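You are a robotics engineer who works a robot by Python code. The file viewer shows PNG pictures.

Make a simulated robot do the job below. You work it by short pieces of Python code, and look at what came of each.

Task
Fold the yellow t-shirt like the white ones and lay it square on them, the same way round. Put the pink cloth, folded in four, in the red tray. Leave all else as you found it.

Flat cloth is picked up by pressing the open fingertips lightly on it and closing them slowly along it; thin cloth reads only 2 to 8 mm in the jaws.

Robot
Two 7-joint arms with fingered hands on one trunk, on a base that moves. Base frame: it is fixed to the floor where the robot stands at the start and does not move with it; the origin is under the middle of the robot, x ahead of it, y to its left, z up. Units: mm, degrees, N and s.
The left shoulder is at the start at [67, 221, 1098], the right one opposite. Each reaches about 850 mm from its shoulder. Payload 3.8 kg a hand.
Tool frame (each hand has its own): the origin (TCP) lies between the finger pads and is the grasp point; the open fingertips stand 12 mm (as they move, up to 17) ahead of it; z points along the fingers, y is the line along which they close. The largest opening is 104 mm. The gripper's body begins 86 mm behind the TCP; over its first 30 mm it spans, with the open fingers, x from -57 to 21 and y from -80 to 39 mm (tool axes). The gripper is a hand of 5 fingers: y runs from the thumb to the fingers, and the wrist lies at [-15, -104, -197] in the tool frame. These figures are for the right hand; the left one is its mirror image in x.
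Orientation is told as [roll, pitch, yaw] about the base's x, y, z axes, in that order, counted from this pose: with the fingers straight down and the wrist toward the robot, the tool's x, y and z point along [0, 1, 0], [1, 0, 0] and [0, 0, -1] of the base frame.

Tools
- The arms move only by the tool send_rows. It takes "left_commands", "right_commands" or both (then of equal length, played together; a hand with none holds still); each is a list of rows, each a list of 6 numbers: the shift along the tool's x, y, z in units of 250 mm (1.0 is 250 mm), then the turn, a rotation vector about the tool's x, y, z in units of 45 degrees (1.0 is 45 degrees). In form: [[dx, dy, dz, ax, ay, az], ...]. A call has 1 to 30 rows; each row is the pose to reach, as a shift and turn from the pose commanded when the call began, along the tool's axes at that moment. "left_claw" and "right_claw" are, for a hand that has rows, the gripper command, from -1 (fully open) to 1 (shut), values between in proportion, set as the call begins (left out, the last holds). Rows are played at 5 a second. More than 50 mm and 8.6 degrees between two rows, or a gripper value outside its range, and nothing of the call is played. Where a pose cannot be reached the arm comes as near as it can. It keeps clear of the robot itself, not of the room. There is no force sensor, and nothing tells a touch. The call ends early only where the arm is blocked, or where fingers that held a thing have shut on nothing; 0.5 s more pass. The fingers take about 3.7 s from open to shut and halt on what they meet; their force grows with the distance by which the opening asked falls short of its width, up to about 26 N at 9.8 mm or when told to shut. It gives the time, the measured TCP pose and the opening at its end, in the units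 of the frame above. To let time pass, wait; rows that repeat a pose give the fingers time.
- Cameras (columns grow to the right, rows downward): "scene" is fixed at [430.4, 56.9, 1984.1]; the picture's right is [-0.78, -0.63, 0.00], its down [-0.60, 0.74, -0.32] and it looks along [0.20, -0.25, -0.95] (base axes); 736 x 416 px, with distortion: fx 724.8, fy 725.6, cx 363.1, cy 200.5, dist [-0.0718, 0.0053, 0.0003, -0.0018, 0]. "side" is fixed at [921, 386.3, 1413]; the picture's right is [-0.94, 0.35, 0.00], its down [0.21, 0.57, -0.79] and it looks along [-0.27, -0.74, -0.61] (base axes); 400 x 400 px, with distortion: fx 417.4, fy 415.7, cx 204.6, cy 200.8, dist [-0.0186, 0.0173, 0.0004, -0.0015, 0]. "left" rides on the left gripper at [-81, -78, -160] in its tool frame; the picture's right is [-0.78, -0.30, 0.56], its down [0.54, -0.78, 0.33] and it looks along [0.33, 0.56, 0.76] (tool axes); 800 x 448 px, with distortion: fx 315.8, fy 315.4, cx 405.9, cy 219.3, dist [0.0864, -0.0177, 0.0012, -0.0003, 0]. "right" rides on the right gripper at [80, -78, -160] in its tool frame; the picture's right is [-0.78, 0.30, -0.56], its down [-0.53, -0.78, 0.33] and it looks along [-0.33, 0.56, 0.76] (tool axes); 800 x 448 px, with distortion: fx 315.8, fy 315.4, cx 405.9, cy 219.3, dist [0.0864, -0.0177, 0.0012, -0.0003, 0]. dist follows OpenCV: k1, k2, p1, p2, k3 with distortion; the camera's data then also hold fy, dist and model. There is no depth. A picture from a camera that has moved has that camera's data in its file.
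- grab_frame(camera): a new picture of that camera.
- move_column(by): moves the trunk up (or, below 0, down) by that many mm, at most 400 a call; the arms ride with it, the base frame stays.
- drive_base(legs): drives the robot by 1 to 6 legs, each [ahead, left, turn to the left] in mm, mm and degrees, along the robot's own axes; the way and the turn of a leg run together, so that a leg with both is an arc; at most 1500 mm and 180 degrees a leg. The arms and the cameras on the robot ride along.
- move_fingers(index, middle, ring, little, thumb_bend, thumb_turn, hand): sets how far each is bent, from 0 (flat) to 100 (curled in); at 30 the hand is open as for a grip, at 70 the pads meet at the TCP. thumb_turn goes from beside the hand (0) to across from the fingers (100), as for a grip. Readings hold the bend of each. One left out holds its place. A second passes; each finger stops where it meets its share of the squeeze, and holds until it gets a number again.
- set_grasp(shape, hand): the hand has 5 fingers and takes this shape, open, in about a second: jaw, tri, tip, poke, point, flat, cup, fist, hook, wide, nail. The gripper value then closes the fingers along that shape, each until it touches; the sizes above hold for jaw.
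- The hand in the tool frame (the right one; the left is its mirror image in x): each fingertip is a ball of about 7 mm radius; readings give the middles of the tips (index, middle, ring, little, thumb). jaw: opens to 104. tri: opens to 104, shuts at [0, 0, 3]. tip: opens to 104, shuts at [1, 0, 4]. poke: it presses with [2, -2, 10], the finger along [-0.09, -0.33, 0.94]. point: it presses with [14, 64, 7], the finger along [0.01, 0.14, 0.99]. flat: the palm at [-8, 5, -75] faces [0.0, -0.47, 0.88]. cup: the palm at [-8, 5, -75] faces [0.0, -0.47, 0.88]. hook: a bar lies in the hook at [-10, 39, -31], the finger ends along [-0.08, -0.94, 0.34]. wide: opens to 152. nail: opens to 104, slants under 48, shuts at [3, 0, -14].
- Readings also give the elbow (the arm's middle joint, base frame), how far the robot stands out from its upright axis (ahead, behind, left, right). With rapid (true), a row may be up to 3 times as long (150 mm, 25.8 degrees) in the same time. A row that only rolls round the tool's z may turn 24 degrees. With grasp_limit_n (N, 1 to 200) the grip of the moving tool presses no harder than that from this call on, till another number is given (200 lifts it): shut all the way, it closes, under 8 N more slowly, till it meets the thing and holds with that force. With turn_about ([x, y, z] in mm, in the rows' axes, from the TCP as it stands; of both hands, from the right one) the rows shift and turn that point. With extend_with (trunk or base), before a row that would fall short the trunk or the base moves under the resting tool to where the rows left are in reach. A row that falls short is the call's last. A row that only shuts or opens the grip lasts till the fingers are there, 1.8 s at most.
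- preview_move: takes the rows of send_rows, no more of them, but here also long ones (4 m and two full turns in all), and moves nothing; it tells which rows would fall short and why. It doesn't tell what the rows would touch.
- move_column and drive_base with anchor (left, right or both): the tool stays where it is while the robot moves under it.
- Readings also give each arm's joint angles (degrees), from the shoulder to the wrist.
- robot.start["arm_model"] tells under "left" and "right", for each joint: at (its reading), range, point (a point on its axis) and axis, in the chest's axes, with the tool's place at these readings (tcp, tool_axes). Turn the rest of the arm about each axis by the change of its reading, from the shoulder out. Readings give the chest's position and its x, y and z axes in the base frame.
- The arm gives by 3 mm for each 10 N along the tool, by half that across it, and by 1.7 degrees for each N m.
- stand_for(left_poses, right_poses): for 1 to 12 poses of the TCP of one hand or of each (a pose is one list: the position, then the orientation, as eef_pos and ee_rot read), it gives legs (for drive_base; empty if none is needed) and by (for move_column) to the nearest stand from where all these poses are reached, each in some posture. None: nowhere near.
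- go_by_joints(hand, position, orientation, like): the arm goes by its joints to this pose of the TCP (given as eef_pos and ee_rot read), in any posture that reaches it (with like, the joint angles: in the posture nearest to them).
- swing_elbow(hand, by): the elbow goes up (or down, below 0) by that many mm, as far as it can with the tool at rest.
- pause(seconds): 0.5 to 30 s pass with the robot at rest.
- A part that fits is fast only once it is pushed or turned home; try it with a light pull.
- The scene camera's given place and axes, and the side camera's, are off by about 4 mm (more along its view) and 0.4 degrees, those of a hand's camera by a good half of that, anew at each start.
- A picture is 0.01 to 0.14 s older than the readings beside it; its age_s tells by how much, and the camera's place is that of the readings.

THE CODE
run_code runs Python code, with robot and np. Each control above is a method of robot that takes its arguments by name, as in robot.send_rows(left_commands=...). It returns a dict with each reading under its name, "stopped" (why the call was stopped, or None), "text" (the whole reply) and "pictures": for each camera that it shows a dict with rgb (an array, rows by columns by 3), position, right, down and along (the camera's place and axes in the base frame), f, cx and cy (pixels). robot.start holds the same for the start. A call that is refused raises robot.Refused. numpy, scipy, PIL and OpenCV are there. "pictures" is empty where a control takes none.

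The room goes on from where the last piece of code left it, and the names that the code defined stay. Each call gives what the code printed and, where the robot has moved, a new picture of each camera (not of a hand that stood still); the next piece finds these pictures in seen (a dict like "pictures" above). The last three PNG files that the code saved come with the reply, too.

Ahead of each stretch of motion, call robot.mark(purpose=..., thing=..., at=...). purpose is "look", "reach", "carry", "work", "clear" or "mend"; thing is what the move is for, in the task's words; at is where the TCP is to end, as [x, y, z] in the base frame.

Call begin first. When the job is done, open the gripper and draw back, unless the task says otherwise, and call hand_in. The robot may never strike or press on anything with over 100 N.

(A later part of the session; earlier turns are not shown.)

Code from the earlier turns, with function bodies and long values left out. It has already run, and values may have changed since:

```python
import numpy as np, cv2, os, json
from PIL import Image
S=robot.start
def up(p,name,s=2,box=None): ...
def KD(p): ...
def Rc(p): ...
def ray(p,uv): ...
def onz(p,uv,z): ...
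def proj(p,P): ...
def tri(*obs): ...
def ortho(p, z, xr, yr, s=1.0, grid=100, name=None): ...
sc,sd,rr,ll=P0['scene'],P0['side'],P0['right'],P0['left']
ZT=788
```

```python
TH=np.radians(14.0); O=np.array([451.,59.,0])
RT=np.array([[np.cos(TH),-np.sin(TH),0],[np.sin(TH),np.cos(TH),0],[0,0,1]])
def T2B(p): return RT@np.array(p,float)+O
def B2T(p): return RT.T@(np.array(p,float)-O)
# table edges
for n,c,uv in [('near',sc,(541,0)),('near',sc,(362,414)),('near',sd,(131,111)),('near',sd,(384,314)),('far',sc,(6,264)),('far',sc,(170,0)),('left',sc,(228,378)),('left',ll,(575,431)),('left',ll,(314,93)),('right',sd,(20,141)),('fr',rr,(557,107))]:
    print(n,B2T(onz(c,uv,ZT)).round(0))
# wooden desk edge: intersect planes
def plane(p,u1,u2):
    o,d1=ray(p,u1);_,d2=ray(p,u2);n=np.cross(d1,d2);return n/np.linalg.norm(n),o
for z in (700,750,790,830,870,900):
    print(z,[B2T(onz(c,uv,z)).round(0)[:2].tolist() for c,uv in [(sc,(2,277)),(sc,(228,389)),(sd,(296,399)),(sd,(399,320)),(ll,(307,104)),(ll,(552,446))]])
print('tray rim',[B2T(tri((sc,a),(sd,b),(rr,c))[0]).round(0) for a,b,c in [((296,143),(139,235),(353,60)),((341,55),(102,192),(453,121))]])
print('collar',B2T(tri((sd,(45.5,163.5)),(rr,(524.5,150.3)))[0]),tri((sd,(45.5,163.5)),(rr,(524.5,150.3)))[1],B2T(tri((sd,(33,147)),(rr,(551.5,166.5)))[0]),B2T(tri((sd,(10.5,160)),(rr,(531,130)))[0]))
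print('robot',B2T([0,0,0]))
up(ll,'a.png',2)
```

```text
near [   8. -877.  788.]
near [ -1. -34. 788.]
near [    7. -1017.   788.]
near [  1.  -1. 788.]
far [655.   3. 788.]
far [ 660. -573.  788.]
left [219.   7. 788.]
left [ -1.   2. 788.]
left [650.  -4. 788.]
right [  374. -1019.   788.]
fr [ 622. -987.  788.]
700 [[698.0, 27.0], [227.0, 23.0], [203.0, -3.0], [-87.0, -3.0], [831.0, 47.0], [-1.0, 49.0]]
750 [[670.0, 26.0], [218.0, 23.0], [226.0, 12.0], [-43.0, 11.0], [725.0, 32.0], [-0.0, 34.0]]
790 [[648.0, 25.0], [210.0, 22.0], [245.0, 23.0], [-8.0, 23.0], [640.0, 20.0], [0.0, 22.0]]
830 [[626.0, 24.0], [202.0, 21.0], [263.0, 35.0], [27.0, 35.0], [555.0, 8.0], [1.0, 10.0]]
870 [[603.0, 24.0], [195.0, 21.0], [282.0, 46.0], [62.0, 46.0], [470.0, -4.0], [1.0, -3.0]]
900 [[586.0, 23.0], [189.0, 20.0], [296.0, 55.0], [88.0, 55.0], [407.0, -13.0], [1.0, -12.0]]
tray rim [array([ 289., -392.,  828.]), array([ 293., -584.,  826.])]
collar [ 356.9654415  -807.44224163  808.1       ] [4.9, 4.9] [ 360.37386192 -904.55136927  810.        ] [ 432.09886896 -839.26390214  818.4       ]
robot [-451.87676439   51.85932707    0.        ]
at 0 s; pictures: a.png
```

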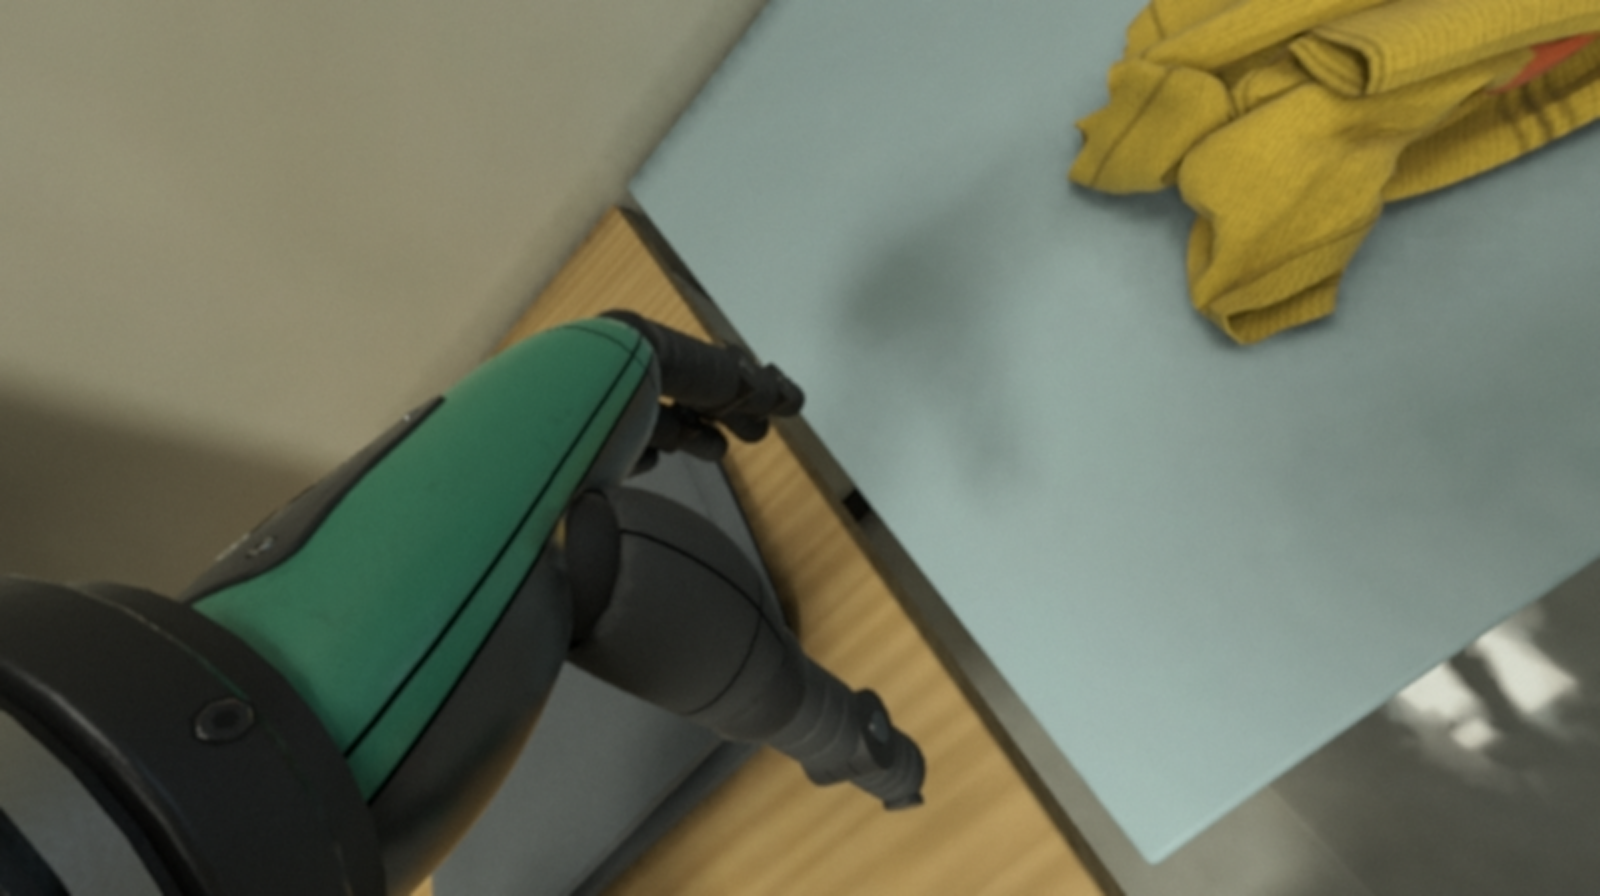

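```python
from scipy.spatial.transform import Rotation as Rot, Slerp
R0=np.array([[0,1,0],[1,0,0],[0,0,-1.]]).T
def rpy2R(r): return Rot.from_euler('xyz',r,degrees=True).as_matrix()@R0
def R2rpy(R): return Rot.from_matrix(R@R0.T).as_euler('xyz',degrees=True)
def RTool(yaw=0,pitch=0,roll=0):  # in table frame -> base
    return RT@rpy2R([roll,pitch,yaw])
def poseB(p,yaw=0,pitch=0,roll=0): return list(map(float,T2B(p)))+list(map(float,R2rpy(RTool(yaw,pitch,roll))))
for z in (100,200,300,400): print(z,onz(sd,(374,303),z).round(0),onz(sd,(350,350),z).round(0),onz(sc,(525,400),z).round(0))
for a in (300,400,500,560):
    r=robot.stand_for(left_poses=[poseB([a,-80,800]),poseB([50,-80,800]),poseB([200,-80,1250])],right_poses=[poseB([a,-320,800]),poseB([50,-320,800]),poseB([200,-320,1250])])
    print(a,r if not isinstance(r,dict) else r.get('text',r))
```

```text
100 [ -61. -360.  100.] [ 152. -219.  100.] [ 173. -277.  100.]
200 [  14. -303.  200.] [ 210. -173.  200.] [ 186. -260.  200.]
300 [  89. -246.  300.] [ 269. -126.  300.] [ 200. -242.  300.]
400 [ 164. -189.  400.] [328. -80. 400.] [ 214. -224.  400.]
300 legs: [[225.0, -150.0, 0.0], [0.0, 0.0, 15.0]]
by: 100.0
400 legs: [[300.0, -225.0, 0.0], [0.0, 0.0, 15.0]]
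by: 100.0
500 legs: None
by: None
560 legs: None
by: None
at 0 s; pictures: scene, side
```

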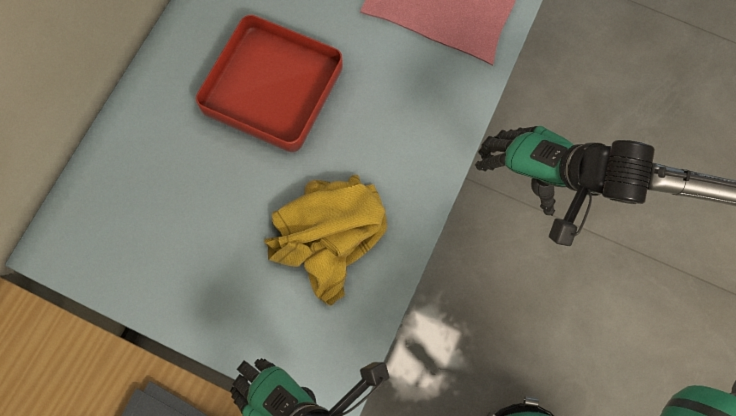

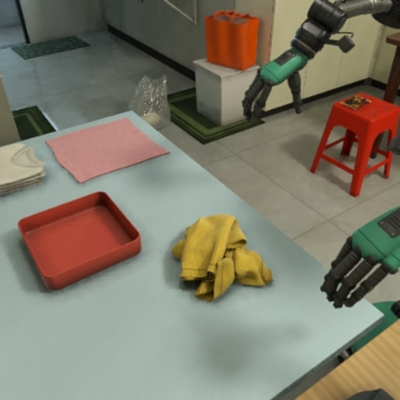

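```python
def gam(im,g=0.55): return (255*(im/255.)**g).astype(np.uint8)
up(gam(sd['rgb']),'a.png',8,(260,280,400,400))
up(gam(sc['rgb']),'b.png',4,(360,290,736,416))
up(gam(ll['rgb']),'c.png',4,(500,250,800,448))
```

```text
at 0 s; pictures: a.png, b.png, c.png
```

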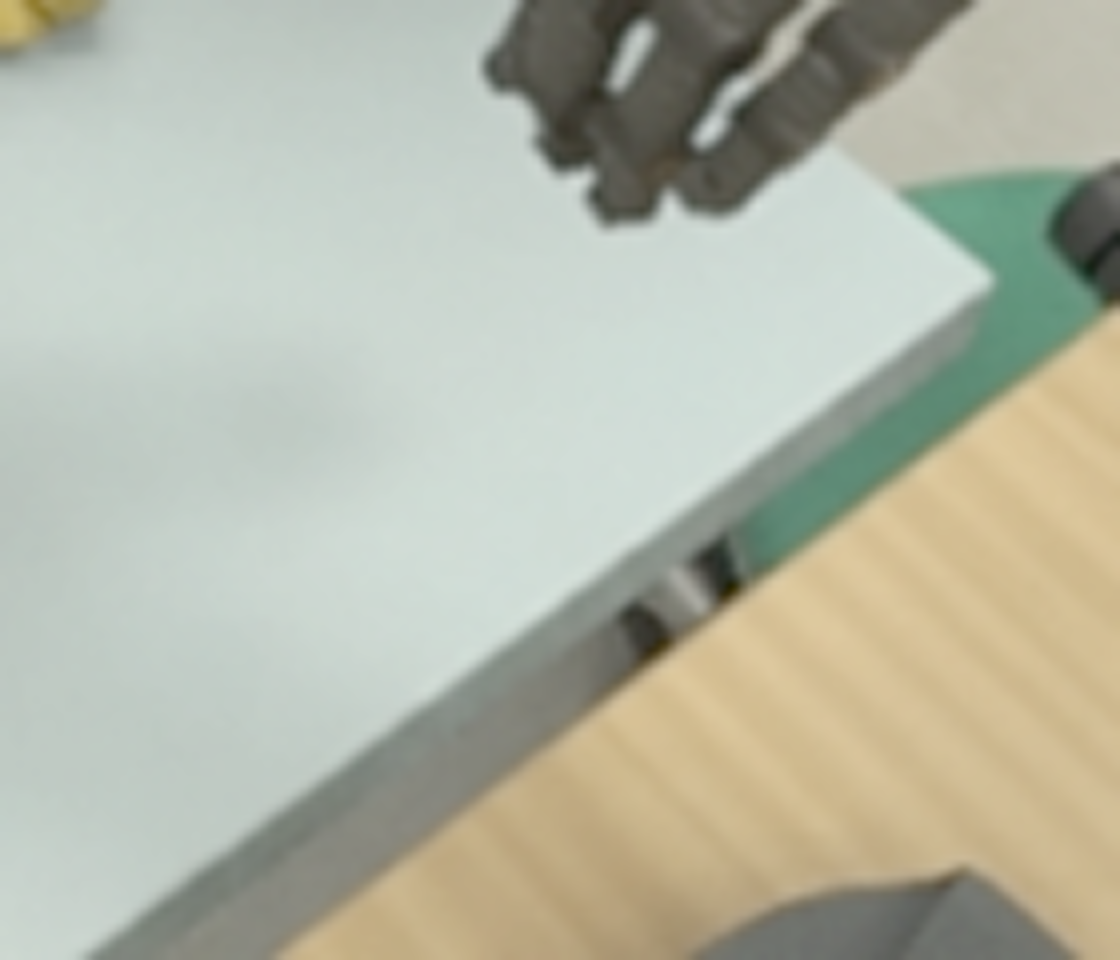

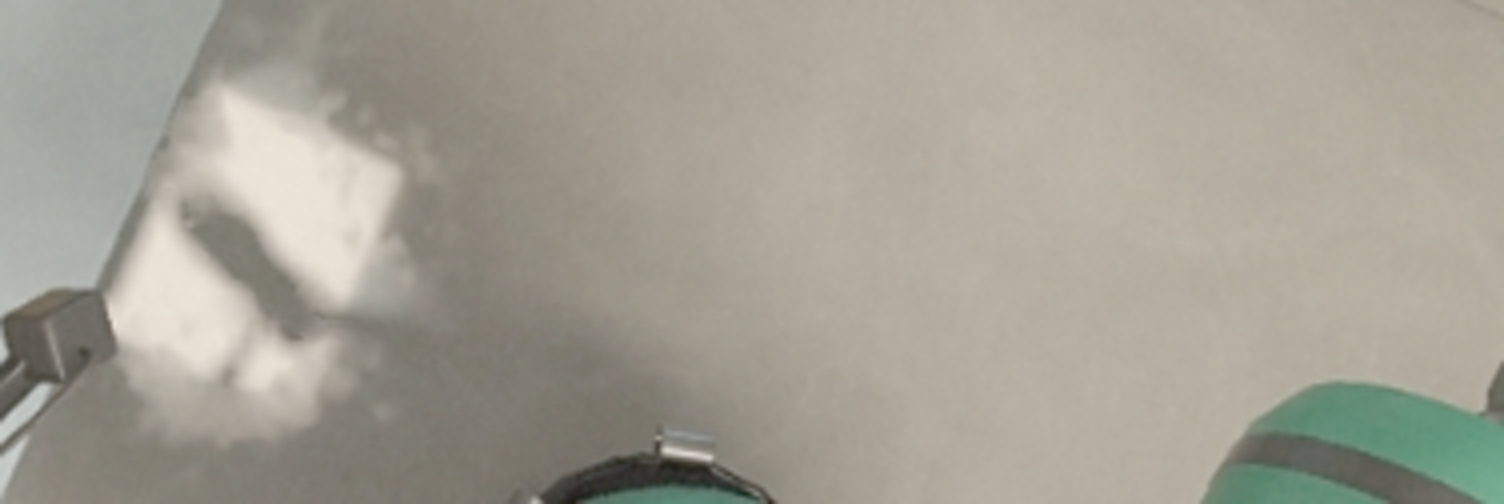

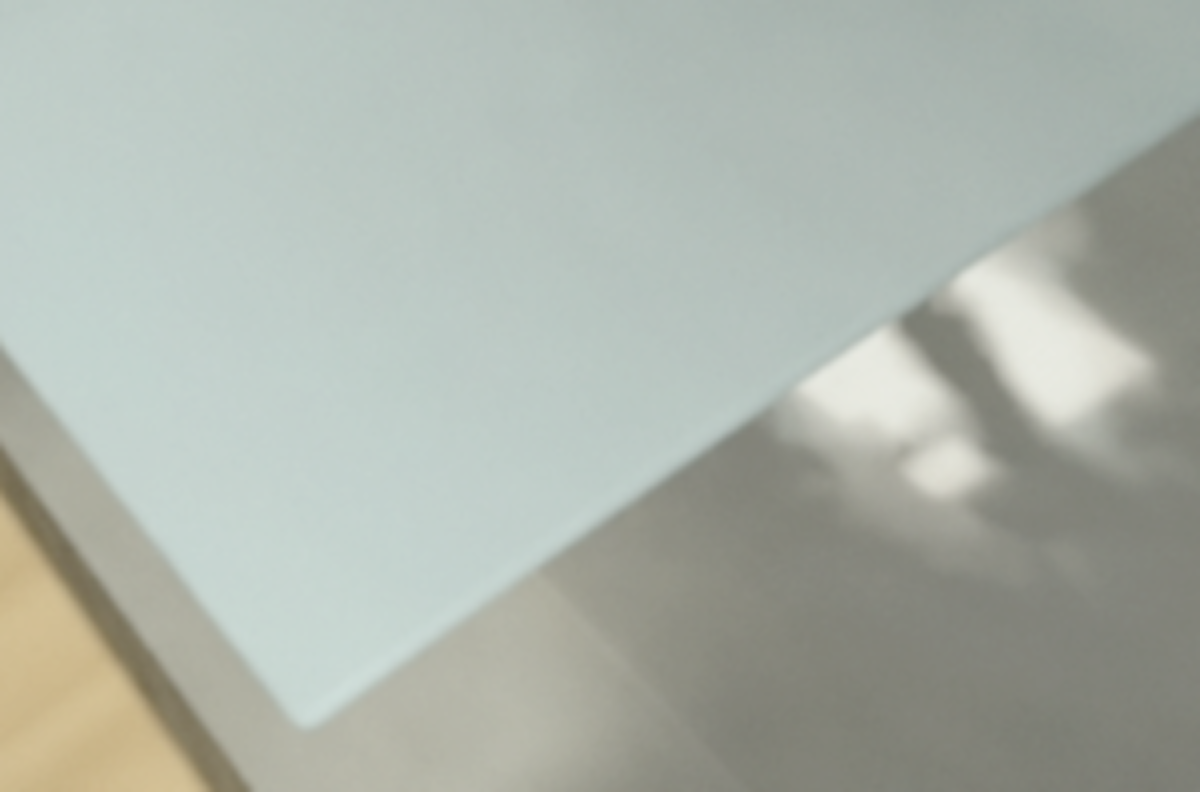

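```python
ST={'r':S,'cmd':{}}
def upd(r,reset=True):
    ST['r']=r
    if reset:
        for h in ('left','right'): ST['cmd'][h]=(np.array(r[h+'_eef_pos'],float),rpy2R(r[h+'_ee_rot']))
upd(S)
def rep(r=None):
    r=r or ST['r']
    x,y,hd=r['robot x, y, heading']
    print('t',r['time'],'stopped',r['stopped'],'base T',B2T([x,y,0])[:2].round(0),round(hd-14,1),'chest',B2T(r['chest position']).round(0),'trunk',r['trunk travel left (down, up)'])
    for h in ('left','right'):
        e=R2rpy(RT.T@rpy2R(r[h+'_ee_rot']))
        print(' ',h,B2T(r[h+'_eef_pos']).round(1),'ypr',e[::-1].round(1),'gap',r[h+'_finger_gap'],'elbow',B2T(r[h+'_elbow']).round(0),'q',np.round(r[h+'_joint angles']).astype(int).tolist())
def base_leg(a,b,hd=0):
    x,y,h=ST['r']['robot x, y, heading']; tgt=T2B([a,b,0])[:2]; d=tgt-[x,y]; hr=np.radians(h)
    d=np.array([[np.cos(hr),np.sin(hr)],[-np.sin(hr),np.cos(hr)]])@d; th=np.radians(14+hd-h)
    if abs(th)>1e-3:
        V=np.array([[np.sin(th)/th,-(1-np.cos(th))/th],[(1-np.cos(th))/th,np.sin(th)/th]]); d=np.linalg.solve(V,d)
    return [float(d[0]),float(d[1]),float(np.degrees(th))]
def orthoT(p,z,ar,br,s=1.0,grid=50,name=None,marks=()):
    xs=np.arange(ar[1],ar[0],-1/s); ys=np.arange(br[1],br[0],-1/s)
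    X,Y=np.meshgrid(xs,ys,indexing='ij'); P=np.stack([X.ravel(),Y.ravel(),np.full(X.size,z)],1)@RT.T+O
    uv=proj(p,P).astype(np.float32)
    im=cv2.remap(np.ascontiguousarray(p['rgb']),uv[:,0].reshape(X.shape),uv[:,1].reshape(X.shape),cv2.INTER_CUBIC)
    if grid:
        ov=im.copy()
        for x in range(int(np.ceil(ar[0]/grid))*grid,int(ar[1])+1,grid):
            r=int((ar[1]-x)*s); cv2.line(ov,(0,r),(im.shape[1],r),(255,255,255),1)
        for y in range(int(np.ceil(br[0]/grid))*grid,int(br[1])+1,grid):
            c=int((br[1]-y)*s); cv2.line(ov,(c,0),(c,im.shape[0]),(255,255,255),1)
        im=cv2.addWeighted(im,0.78,ov,0.22,0)
        for x in range(int(np.ceil(ar[0]/grid))*grid,int(ar[1])+1,grid): cv2.putText(im,str(x),(2,int((ar[1]-x)*s)-2),0,0.45,(0,0,255),1)
        for y in range(int(np.ceil(br[0]/grid))*grid,int(br[1])+1,grid): cv2.putText(im,str(y),(int((br[1]-y)*s)+2,12),0,0.45,(0,0,255),1)
    for m in marks: cv2.circle(im,(int((br[1]-m[1])*s),int((ar[1]-m[0])*s)),4,(255,0,255),1)
    if name: Image.fromarray(im).save(name)
    return im
def triT(*obs):
    X,e=tri(*obs); return B2T(X).round(0),e
def onT(p,uv,z=ZT): return B2T(onz(p,uv,z)).round(0)
leg=base_leg(-310,-240); print(leg)
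robot.mark(purpose='reach',thing='yellow t-shirt',at=list(map(float,T2B([240,-170,931]))))
r=robot.drive_base(legs=[leg]); upd(r); rep(); print(r['text'][:300]); print(r['stands out'])
```

```text
[175.00020645572016, -270.4957998729371, 13.9]
t 2.5 stopped None base T [-315. -235.] 0.0 chest [-283. -238. 1106.] trunk [-181.0, 275.0]
  left [ 239.4 -164.8  930.9] ypr [-0.5 -0.1  0.3] gap 103.7 elbow [ -4. 119. 995.] q [74, 32, -55, 111, 40, -98, 57]
  right [ 164.4 -595.2  991.9] ypr [0.1 0.3 0.3] gap 103.7 elbow [-239. -744. 1161.] q [33, 102, -11, 122, 87, -62, 33]
time: 2.5
left_eef_pos: [723.2, -43.0, 930.9]
left_ee_rot: [0.3, -0.1, 13.5]
left_finger_gap: 103.7
left_shape: jaw
left_bend: [30.0, 30.0, 30.0, 30.0, 30.0, 97.0]
left_fingertips: [[-5.9, 58.2, 3.3], [11.0, 58.4, 4.0], [27.7, 59.9, -0.1], [42.8, 56.8, -19.0], [-0.4, -58.9, 2.3]]
left_joint angles: 
[630.0, 380.0, 430.0, 580.0]
at 3 s; pictures: scene, right, left, side
```

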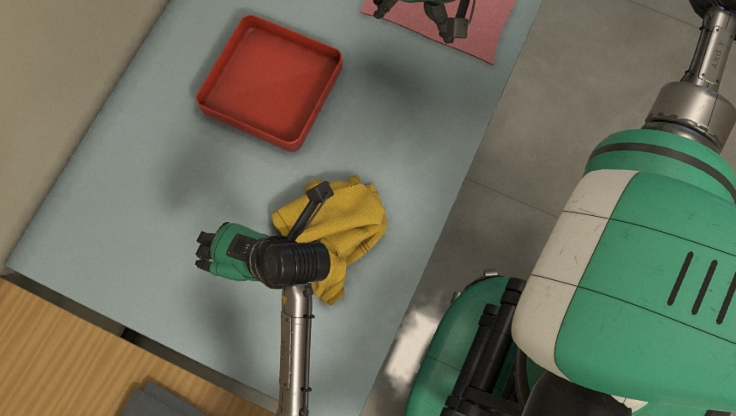

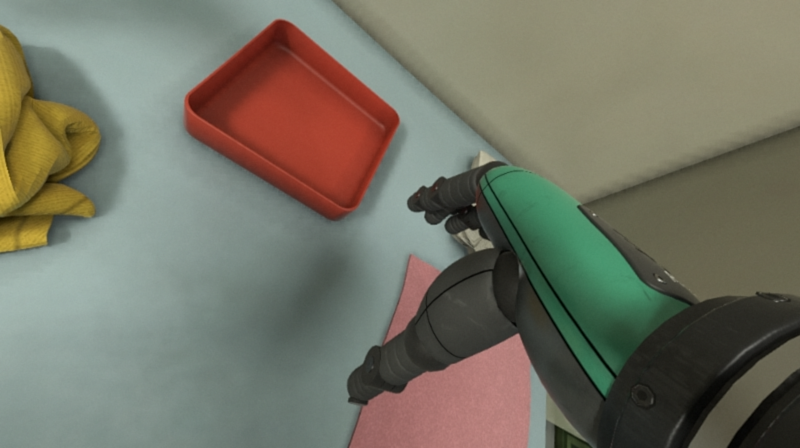

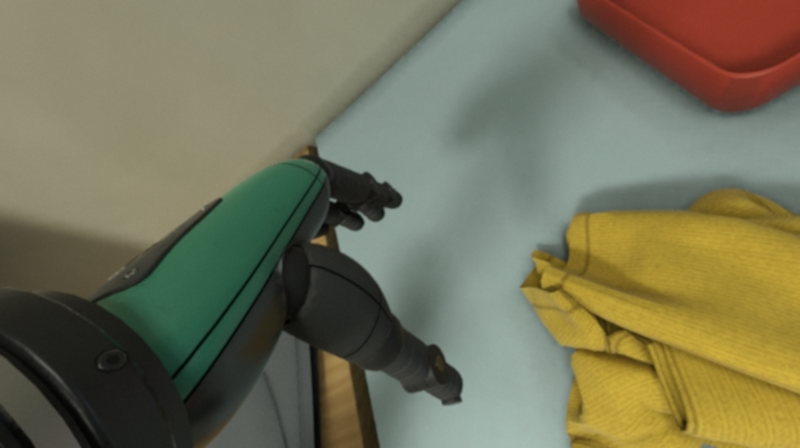

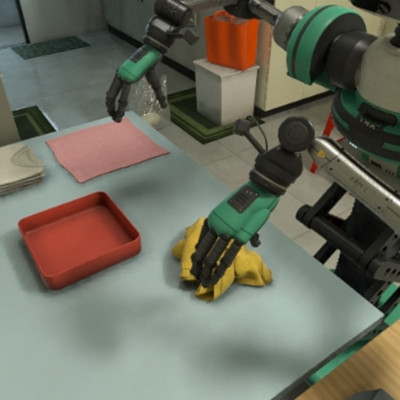

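```python
P1=dict(seen)
up(P1['left'],'a.png',4,(500,170,800,448))
up(P1['right'],'b.png',4,(0,10,150,270))
orthoT(sc,805,(60,330),(-400,-120),4,name='c.png')
```

```text
at 3 s; pictures: a.png, b.png, c.png
```

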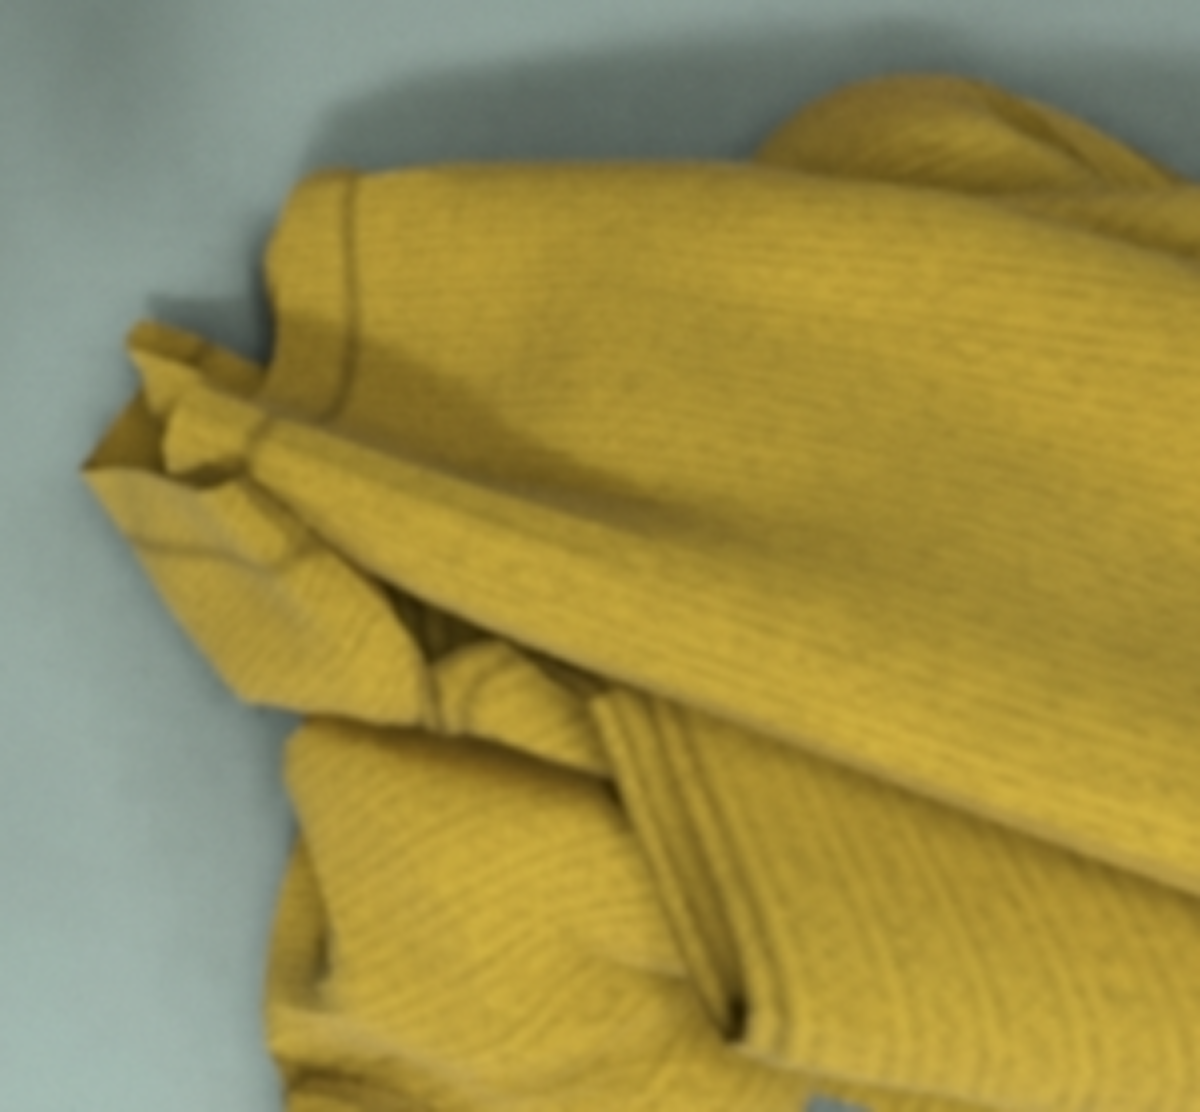

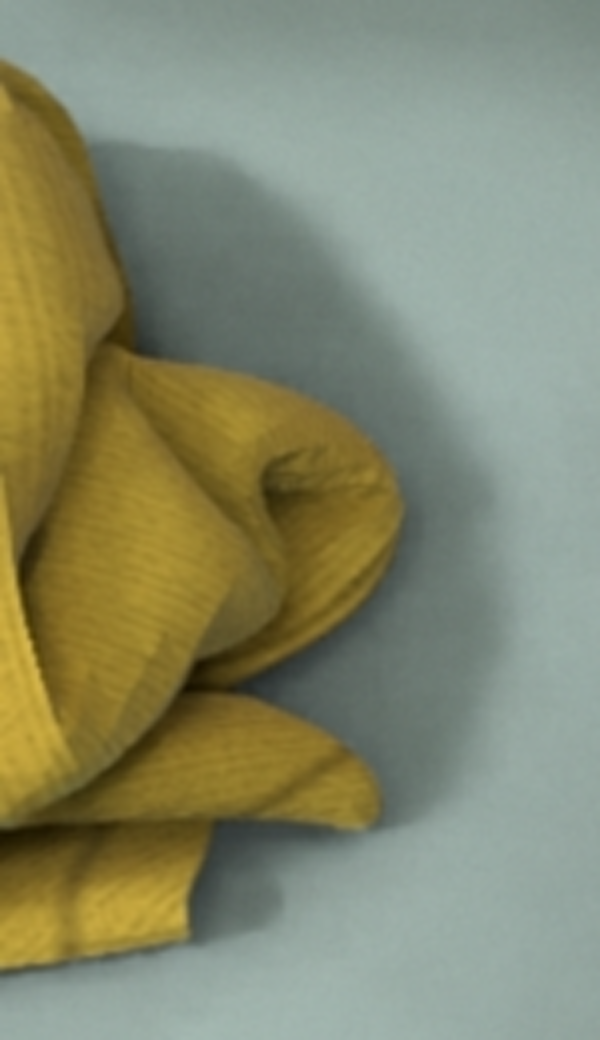

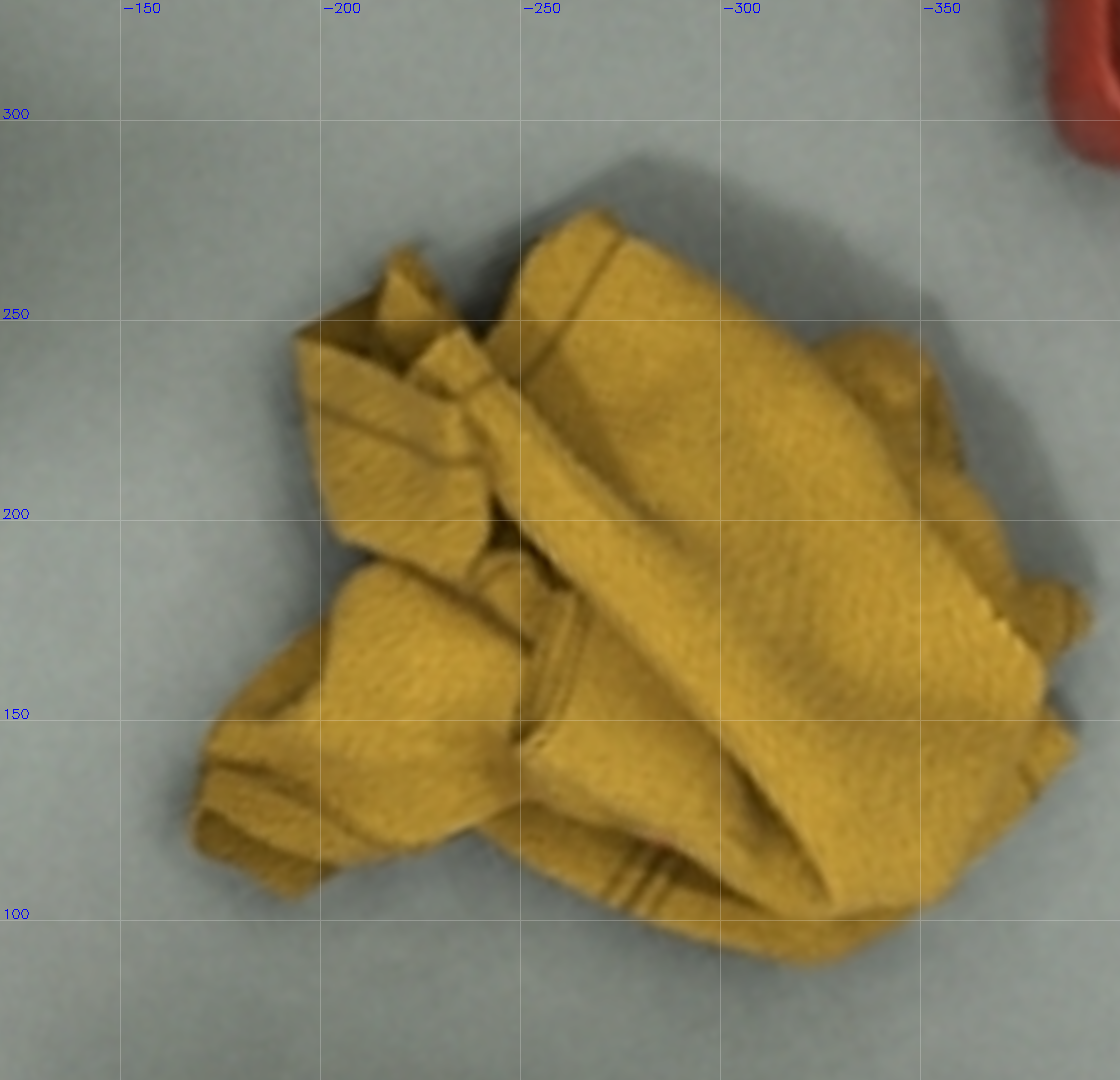

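```python
r1,l1=P1['right'],P1['left']
def z7(u,v): return (250+(u+.5)/7-.5,160+(v+.5)/7-.5)
def zr(u,v): return (85+(u+.5)/5-.5,(v+.5)/5-.5)
def zl(u,v): return (520+(u+.5)/5-.5,(v+.5)/5-.5)
def zr1(u,v): return ((u+.5)/4-.5,10+(v+.5)/4-.5)
def zs(u,v): return (160+(u+.5)/9-.5,200+(v+.5)/9-.5)
print('D tip',triT((sc,z7(750,105)),(rr,zr(1240,685)),(r1,zr1(378,815))))
print('C tip',triT((sc,z7(865,175)),(rr,zr(1203,765)),(r1,zr1(188,935))))
print('heap right corner',triT((sc,z7(785,168)),(sd,zs(365,160))),triT((sc,z7(785,168)),(rr,zr(1192,640))))
print('A top fold',triT((sc,z7(530,992)),(rr,zr(97,290)),(ll,zl(470,790))))
print('A low',triT((sc,z7(660,945)),(rr,zr(225,495)),(ll,zl(735,780))))
print('A hump',triT((sc,z7(385,735)),(rr,zr(460,160)),(ll,zl(350,420))))
print('flap corner',triT((sc,z7(195,358)),(sd,zs(200,622)),(rr,zr(878,118))))
print('tube',triT((sc,z7(625,668)),(ll,zl(820,228)),(rr,zr(550,325))))
print('B',triT((sc,z7(130,697)),(ll,zl(72,440)),(sd,zs(480,908))))
```

```text
D tip (array([ 175., -398.,  780.]), [5.4, 2.2, 3.9])
C tip (array([ 140., -393.,  783.]), [5.3, 1.9, 4.5])
heap right corner (array([ 156., -371.,  834.]), [0.6, 0.6]) (array([ 160., -378.,  806.]), [2.9, 2.9])
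A top fold (array([ 126., -172.,  797.]), [4.0, 3.7, 3.2])
A low (array([ 104., -198.,  781.]), [4.5, 3.9, 3.4])
A hump (array([ 182., -210.,  816.]), [2.9, 3.8, 2.9])
flap corner (array([ 262., -272.,  819.]), [5.0, 4.7, 7.4])
tube (array([ 133., -242.,  841.]), [4.1, 3.1, 5.2])
B (array([ 245., -197.,  795.]), [3.7, 3.1, 1.2])
at 3 s; pictures: none, as the robot has not moved
```

```python
from scipy.optimize import least_squares
from scipy.ndimage import map_coordinates, gaussian_filter
def edge_pts(p,u1,u2,n=8,w=5):
    im=gaussian_filter(p['rgb'].astype(float),(0.8,0.8,0)); u1=np.array(u1,float);u2=np.array(u2,float)
    t=(u2-u1)/np.linalg.norm(u2-u1); nn=np.array([-t[1],t[0]]); out=[]
    for s in np.linspace(0,1,n):
        c=u1+(u2-u1)*s; k=np.arange(-w,w+.01,.25)
        v=0
        for o in (-2,-1,0,1,2):
            q=c+t*o+k[:,None]*nn; v=v+np.stack([map_coordinates(im[...,ch],[q[:,1],q[:,0]],order=1,mode='nearest') for ch in range(3)],1)
        g=np.linalg.norm(np.gradient(v,axis=0),axis=1); i=g.argmax(); out.append(c+k[i]*nn)
    return np.array(out)
def pT(p,P): return proj(p,np.array([T2B(x) for x in np.array(P,float).reshape(-1,3)]))
views={'sc':sc,'sd':sd,'r0':rr,'l0':ll,'r1':r1,'l1':l1}
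E=[] # view, edge name, pts
def addE(v,e,A,B,w=5):
    uv=pT(views[v],[A+[ZT],B+[ZT]]); E.append((v,e,edge_pts(views[v],uv[0],uv[1],w=w)))
addE('sc','near',[0,-160],[6,-850]); addE('sc','left',[240,6],[640,3],w=3)
addE('sd','near',[1,-30],[7,-990]); addE('sd','right',[30,-1018],[360,-1019]); addE('sd','left',[10,0],[230,0],w=3)
addE('l0','near',[0,-10],[0,-260],w=8); addE('l0','left',[10,2],[330,0],w=4)
ims=[]
for v in ('sc','sd','l0'):
    im=views[v]['rgb'].copy(); im=cv2.resize(im,None,fx=2,fy=2)
    for vv,e,pts in E:
        if vv==v:
            for q in pts: cv2.circle(im,(int(q[0]*2+.5),int(q[1]*2+.5)),2,(255,0,0),-1)
    ims.append(im)
# fingertips overlay
def tips_world(r,h):
    R=rpy2R(r[h+'_ee_rot']); return np.array(r[h+'_fingertips'])@R.T+r[h+'_eef_pos']
def overlay(p,r,s=2):
    im=cv2.resize(p['rgb'].copy(),None,fx=s,fy=s,interpolation=cv2.INTER_CUBIC)
    for h in ('left','right'):
        for X in tips_world(r,h):
            q=proj(p,X)[0]; rad=7*p['f']/np.linalg.norm(X-p['position'])
            if q[0]>-1000: cv2.circle(im,(int((q[0]+.5)*s),int((q[1]+.5)*s)),int(rad*s),(255,0,255),1)
    return im
a=overlay(sc,S,6)[110*6:250*6,450*6:600*6]; b=overlay(sd,S,7)[50*7:170*7,220*7:340*7]
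Image.fromarray(np.hstack([a,b])).save('a.png')
a=overlay(rr,S,3)[150*3:440*3,320*3:520*3]; b=overlay(ll,S,3)[150*3:440*3,300*3:500*3]
Image.fromarray(np.hstack([a,b])).save('b.png')
a=overlay(P1['scene'],ST['r'],7)[200*7:310*7,170*7:290*7]; b=overlay(P1['side'],ST['r'],7)[200*7:310*7,170*7:290*7]
Image.fromarray(np.hstack([a,b])).save('c.png')
```

```text
at 3 s; pictures: a.png, b.png, c.png
```

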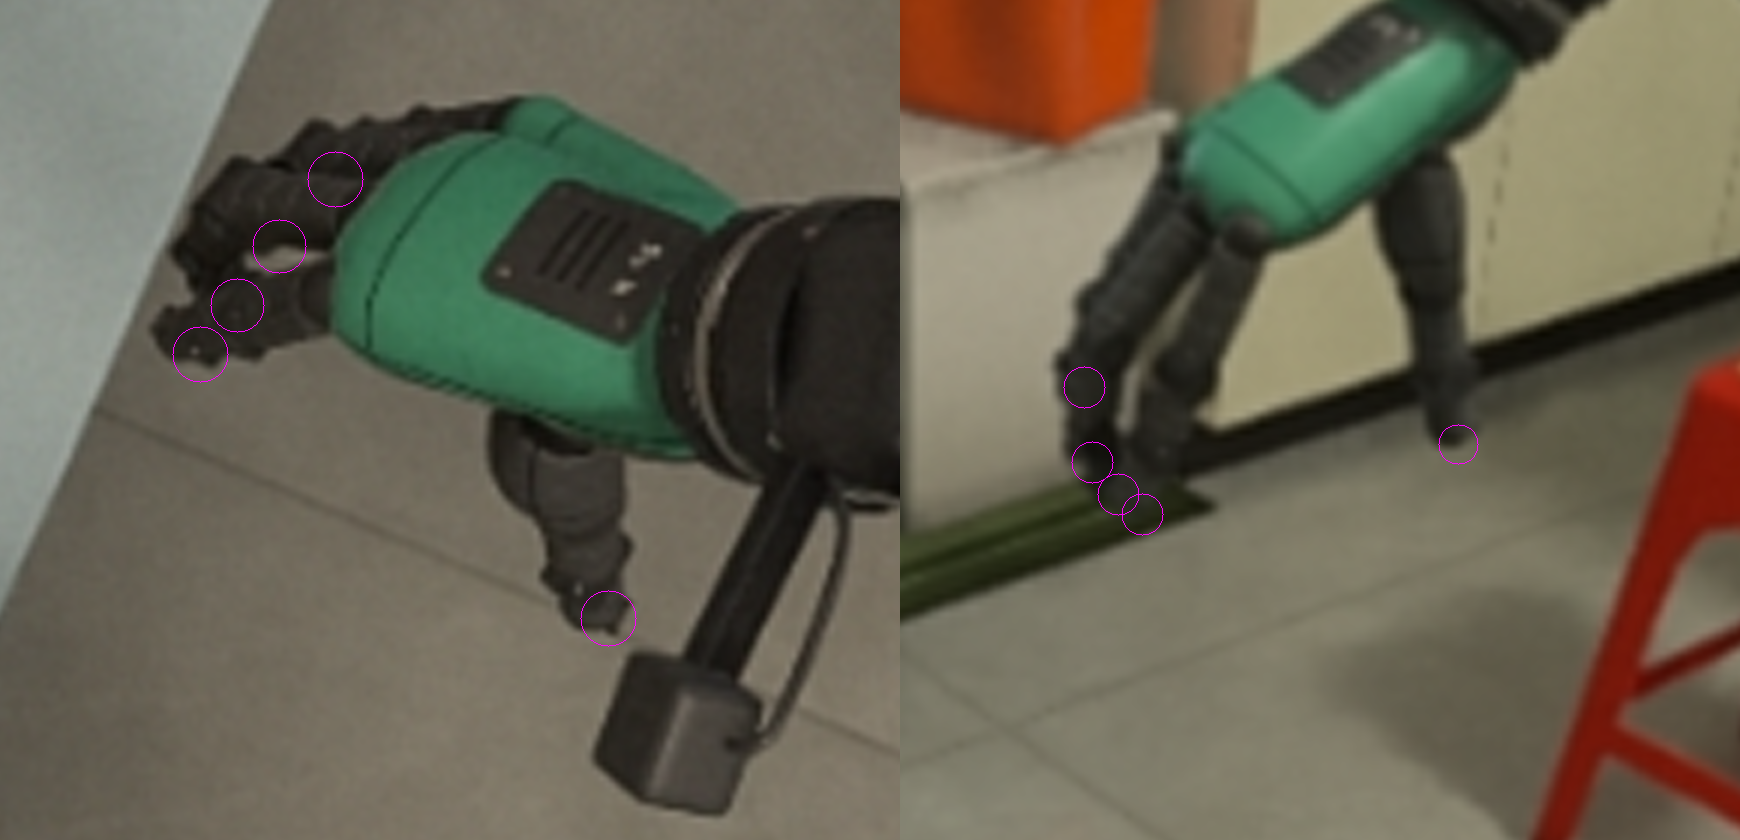

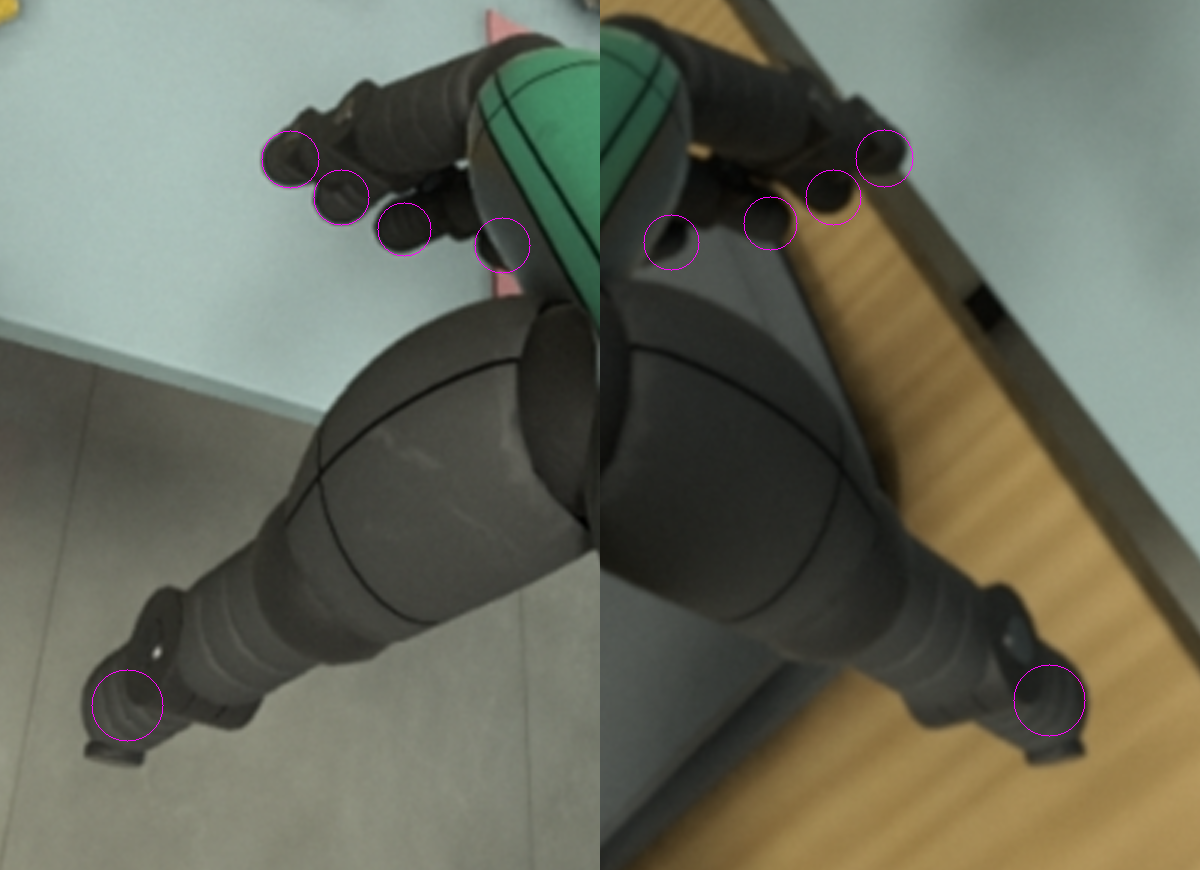

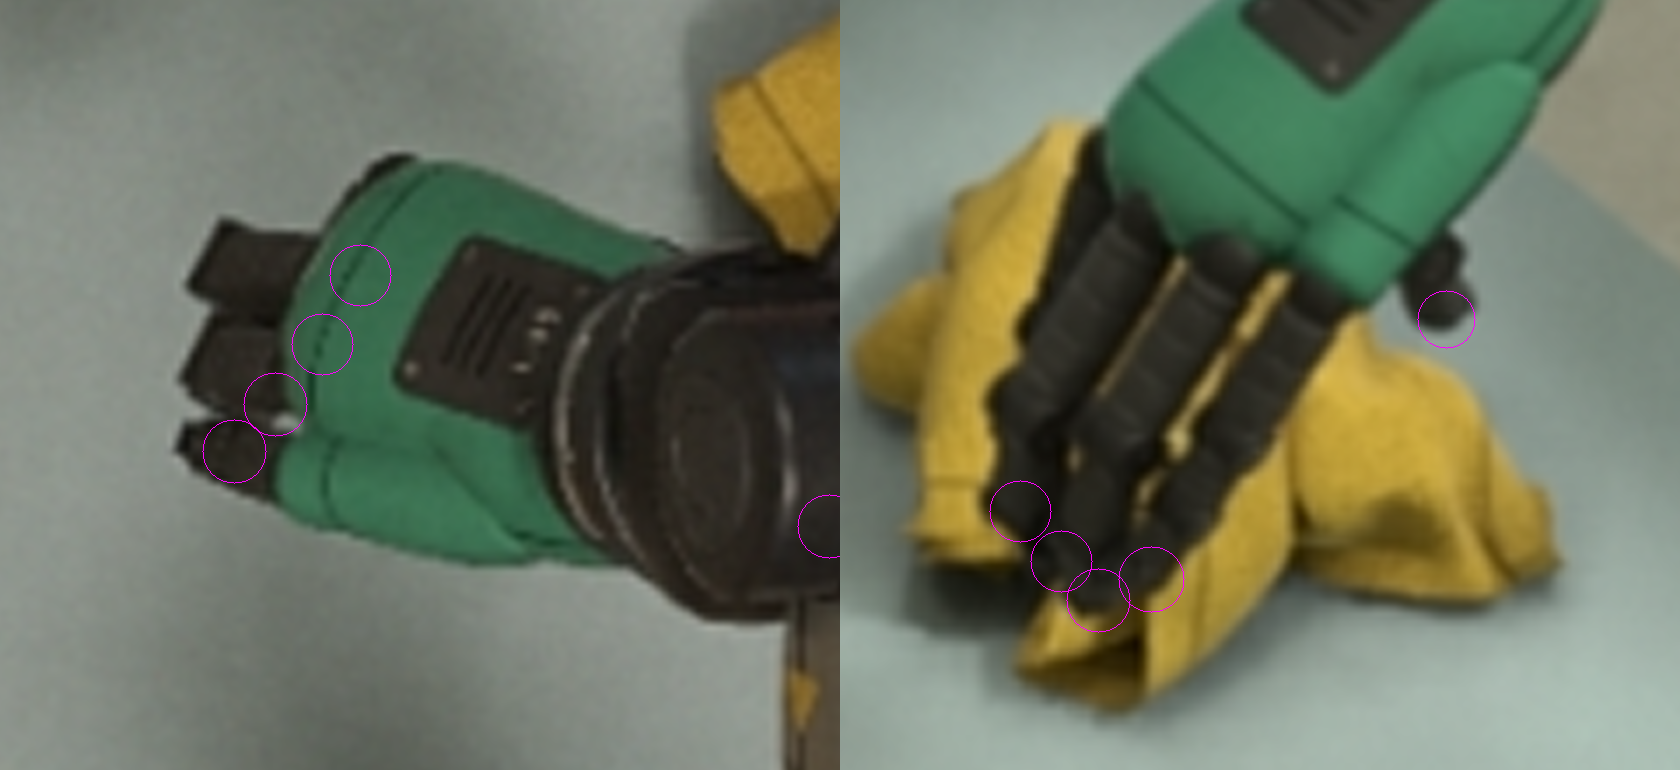

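```python
def addU(v,e,u1,u2,w=4): E.append((v,e,edge_pts(views[v],u1,u2,w=w)))
E[:]=[x for x in E if x[0] in('sc','sd','l0')]
addU('r0','near',(5,169),(420,286),w=2.5)
addU('sc','far',(12,256),(165,6)); addU('l0','far',(320,85),(380,5)); addU('l1','far',(325,133),(455,7)); addU('r1','far',(340,6),(480,135)); addU('r0','far',(432,4),(500,64))
addU('l1','left',(366,385),(379,440),w=3)
def zl1(u,v): return (500+(u+.5)/4-.5,170+(v+.5)/4-.5)
PTS=[ # obs, z prior
 ([('sc',(493.5,64.2)),('sd',(170,152.3))],2),
 ([('sc',(360.5,12)),('sd',(80.5,182.5)),('r0',(483,153.3)),('r1',(410.5,254))],2),
 ([('sc',z7(750,105)),('r0',zr(1240,685)),('r1',zr1(378,815))],None),
 ([('sc',z7(865,175)),('r0',zr(1203,765)),('r1',zr1(188,935))],None),
 ([('sc',z7(530,992)),('r0',zr(97,290)),('l0',zl(470,790))],None),
 ([('sc',z7(660,945)),('r0',zr(225,495)),('l0',zl(735,780))],None),
 ([('sc',z7(130,697)),('l0',zl(72,440)),('sd',zs(480,908)),('l1',zl1(82,468))],None),
 ([('sc',z7(100,565)),('l0',zl(90,308)),('sd',zs(315,858)),('l1',zl1(130,335))],None),
 ([('sc',z7(195,358)),('sd',zs(200,622)),('r0',zr(878,118)),('l1',zl1(352,172))],None),
]
# fixed-camera fingertip ties: (view, world point, observed pixel)
def tie(v,r,h,i,du): X=tips_world(r,h)[i]; return (v,X,proj(views[v],X)[0]+du)
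TIES=[tie('sc',S,'right',4,(-1.0,-1.8)),tie('sc',S,'right',0,(-.3,-2.2)),tie('sd',S,'right',4,(-1.2,-2.0)),tie('sd',ST['r'],'left',4,(-.8,-2.3)),tie('sd',ST['r'],'left',2,(0,-2.2))]
def corr(p,c):
    q=dict(p); R=Rc(p); q['position']=p['position']+R.T@c[:3]; R2=Rot.from_rotvec(np.radians(c[3:6])).as_matrix()@R
    q['right'],q['down'],q['along']=R2; return q
X0=[tri(*[(views[v],u) for v,u in o])[0] for o,_ in PTS]
def unpack(x):
    C={'scene':x[0:6],'side':x[6:12],'left':x[12:18],'right':x[18:24]}
    V={'sc':corr(sc,C['scene']),'sd':corr(sd,C['side'])}
    for i,(v,c) in enumerate([('l0','left'),('l1','left'),('r0','right'),('r1','right')]):
        V[v]=corr(views[v],C[c]); 
        if v[1]=='1': V[v]['position']=V[v]['position']+np.array([x[24],x[25],0])
    return C,V
def res(x):
    C,V=unpack(x); z,th,a0,b0,a1,b1=x[26:32]; out=[]
    out+=list(x[0:3]/[4,4,7])+list(x[3:6]/.4)+list(x[6:9]/[4,4,7])+list(x[9:12]/.4)+list(x[12:15]/3.5)+list(x[15:18]/.35)+list(x[18:21]/3.5)+list(x[21:24]/.35)+list(x[24:26]/2.5)
    Rm=Rot.from_euler('z',th,degrees=True).as_matrix()
    for v,e,pts in E:
        for q in pts:
            W=onz(V[v],q,z); P=Rm.T@B2T(W); d={'near':P[0]-a0,'far':P[0]-a1,'left':P[1]-b0,'right':P[1]-b1}[e]
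            out.append(d/(np.linalg.norm(W-V[v]['position'])/V[v]['f'])/1.5)
    for i,(o,zp) in enumerate(PTS):
        X=x[32+3*i:35+3*i]
        for v,u in o: out+=list((proj(V[v],X)[0]-u)/1.0)
        if zp is not None: out.append((X[2]-z-zp)/1.5)
    for v,X,u in TIES: out+=list((proj(V[v],X)[0]-u)/1.5)
    return np.array(out)
x0=np.concatenate([np.zeros(26),[788,0,0,0,655,-1019],np.ravel(X0)])
sol=least_squares(res,x0,loss='soft_l1'); x=sol.x
cov=np.linalg.inv(sol.jac.T@sol.jac)
print(x[:26].round(2)); print('table',x[26:32].round(1),np.sqrt(np.diag(cov))[26:32].round(1)); print('rms',np.sqrt(np.mean(res(x)**2)))
for i in range(len(PTS)): print(B2T(x[32+3*i:35+3*i]).round(0))
CAL,V=unpack(x)
```

```text
[-0.78  0.82  5.07  0.08 -0.2  -0.08  0.36  0.47 -3.78  0.23 -0.04  0.05
 -0.17 -0.53  4.99  0.3  -0.09  0.25  0.12 -1.9  -0.71 -0.12 -0.39 -0.33
 -0.1  -0.15]
table [ 7.8170e+02  0.0000e+00 -3.0000e-01  3.3000e+00  6.5370e+02 -1.0228e+03] [2.8 0.2 1.9 1.8 3.6 7.2]
rms 0.5582209856414481
[  36. -706.  784.]
[ 309. -703.  785.]
[ 175. -398.  785.]
[ 140. -393.  787.]
[ 125. -172.  800.]
[ 104. -198.  784.]
[ 244. -196.  793.]
[ 265. -220.  795.]
[ 263. -272.  819.]
at 3 s; pictures: none, as the robot has not moved
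```

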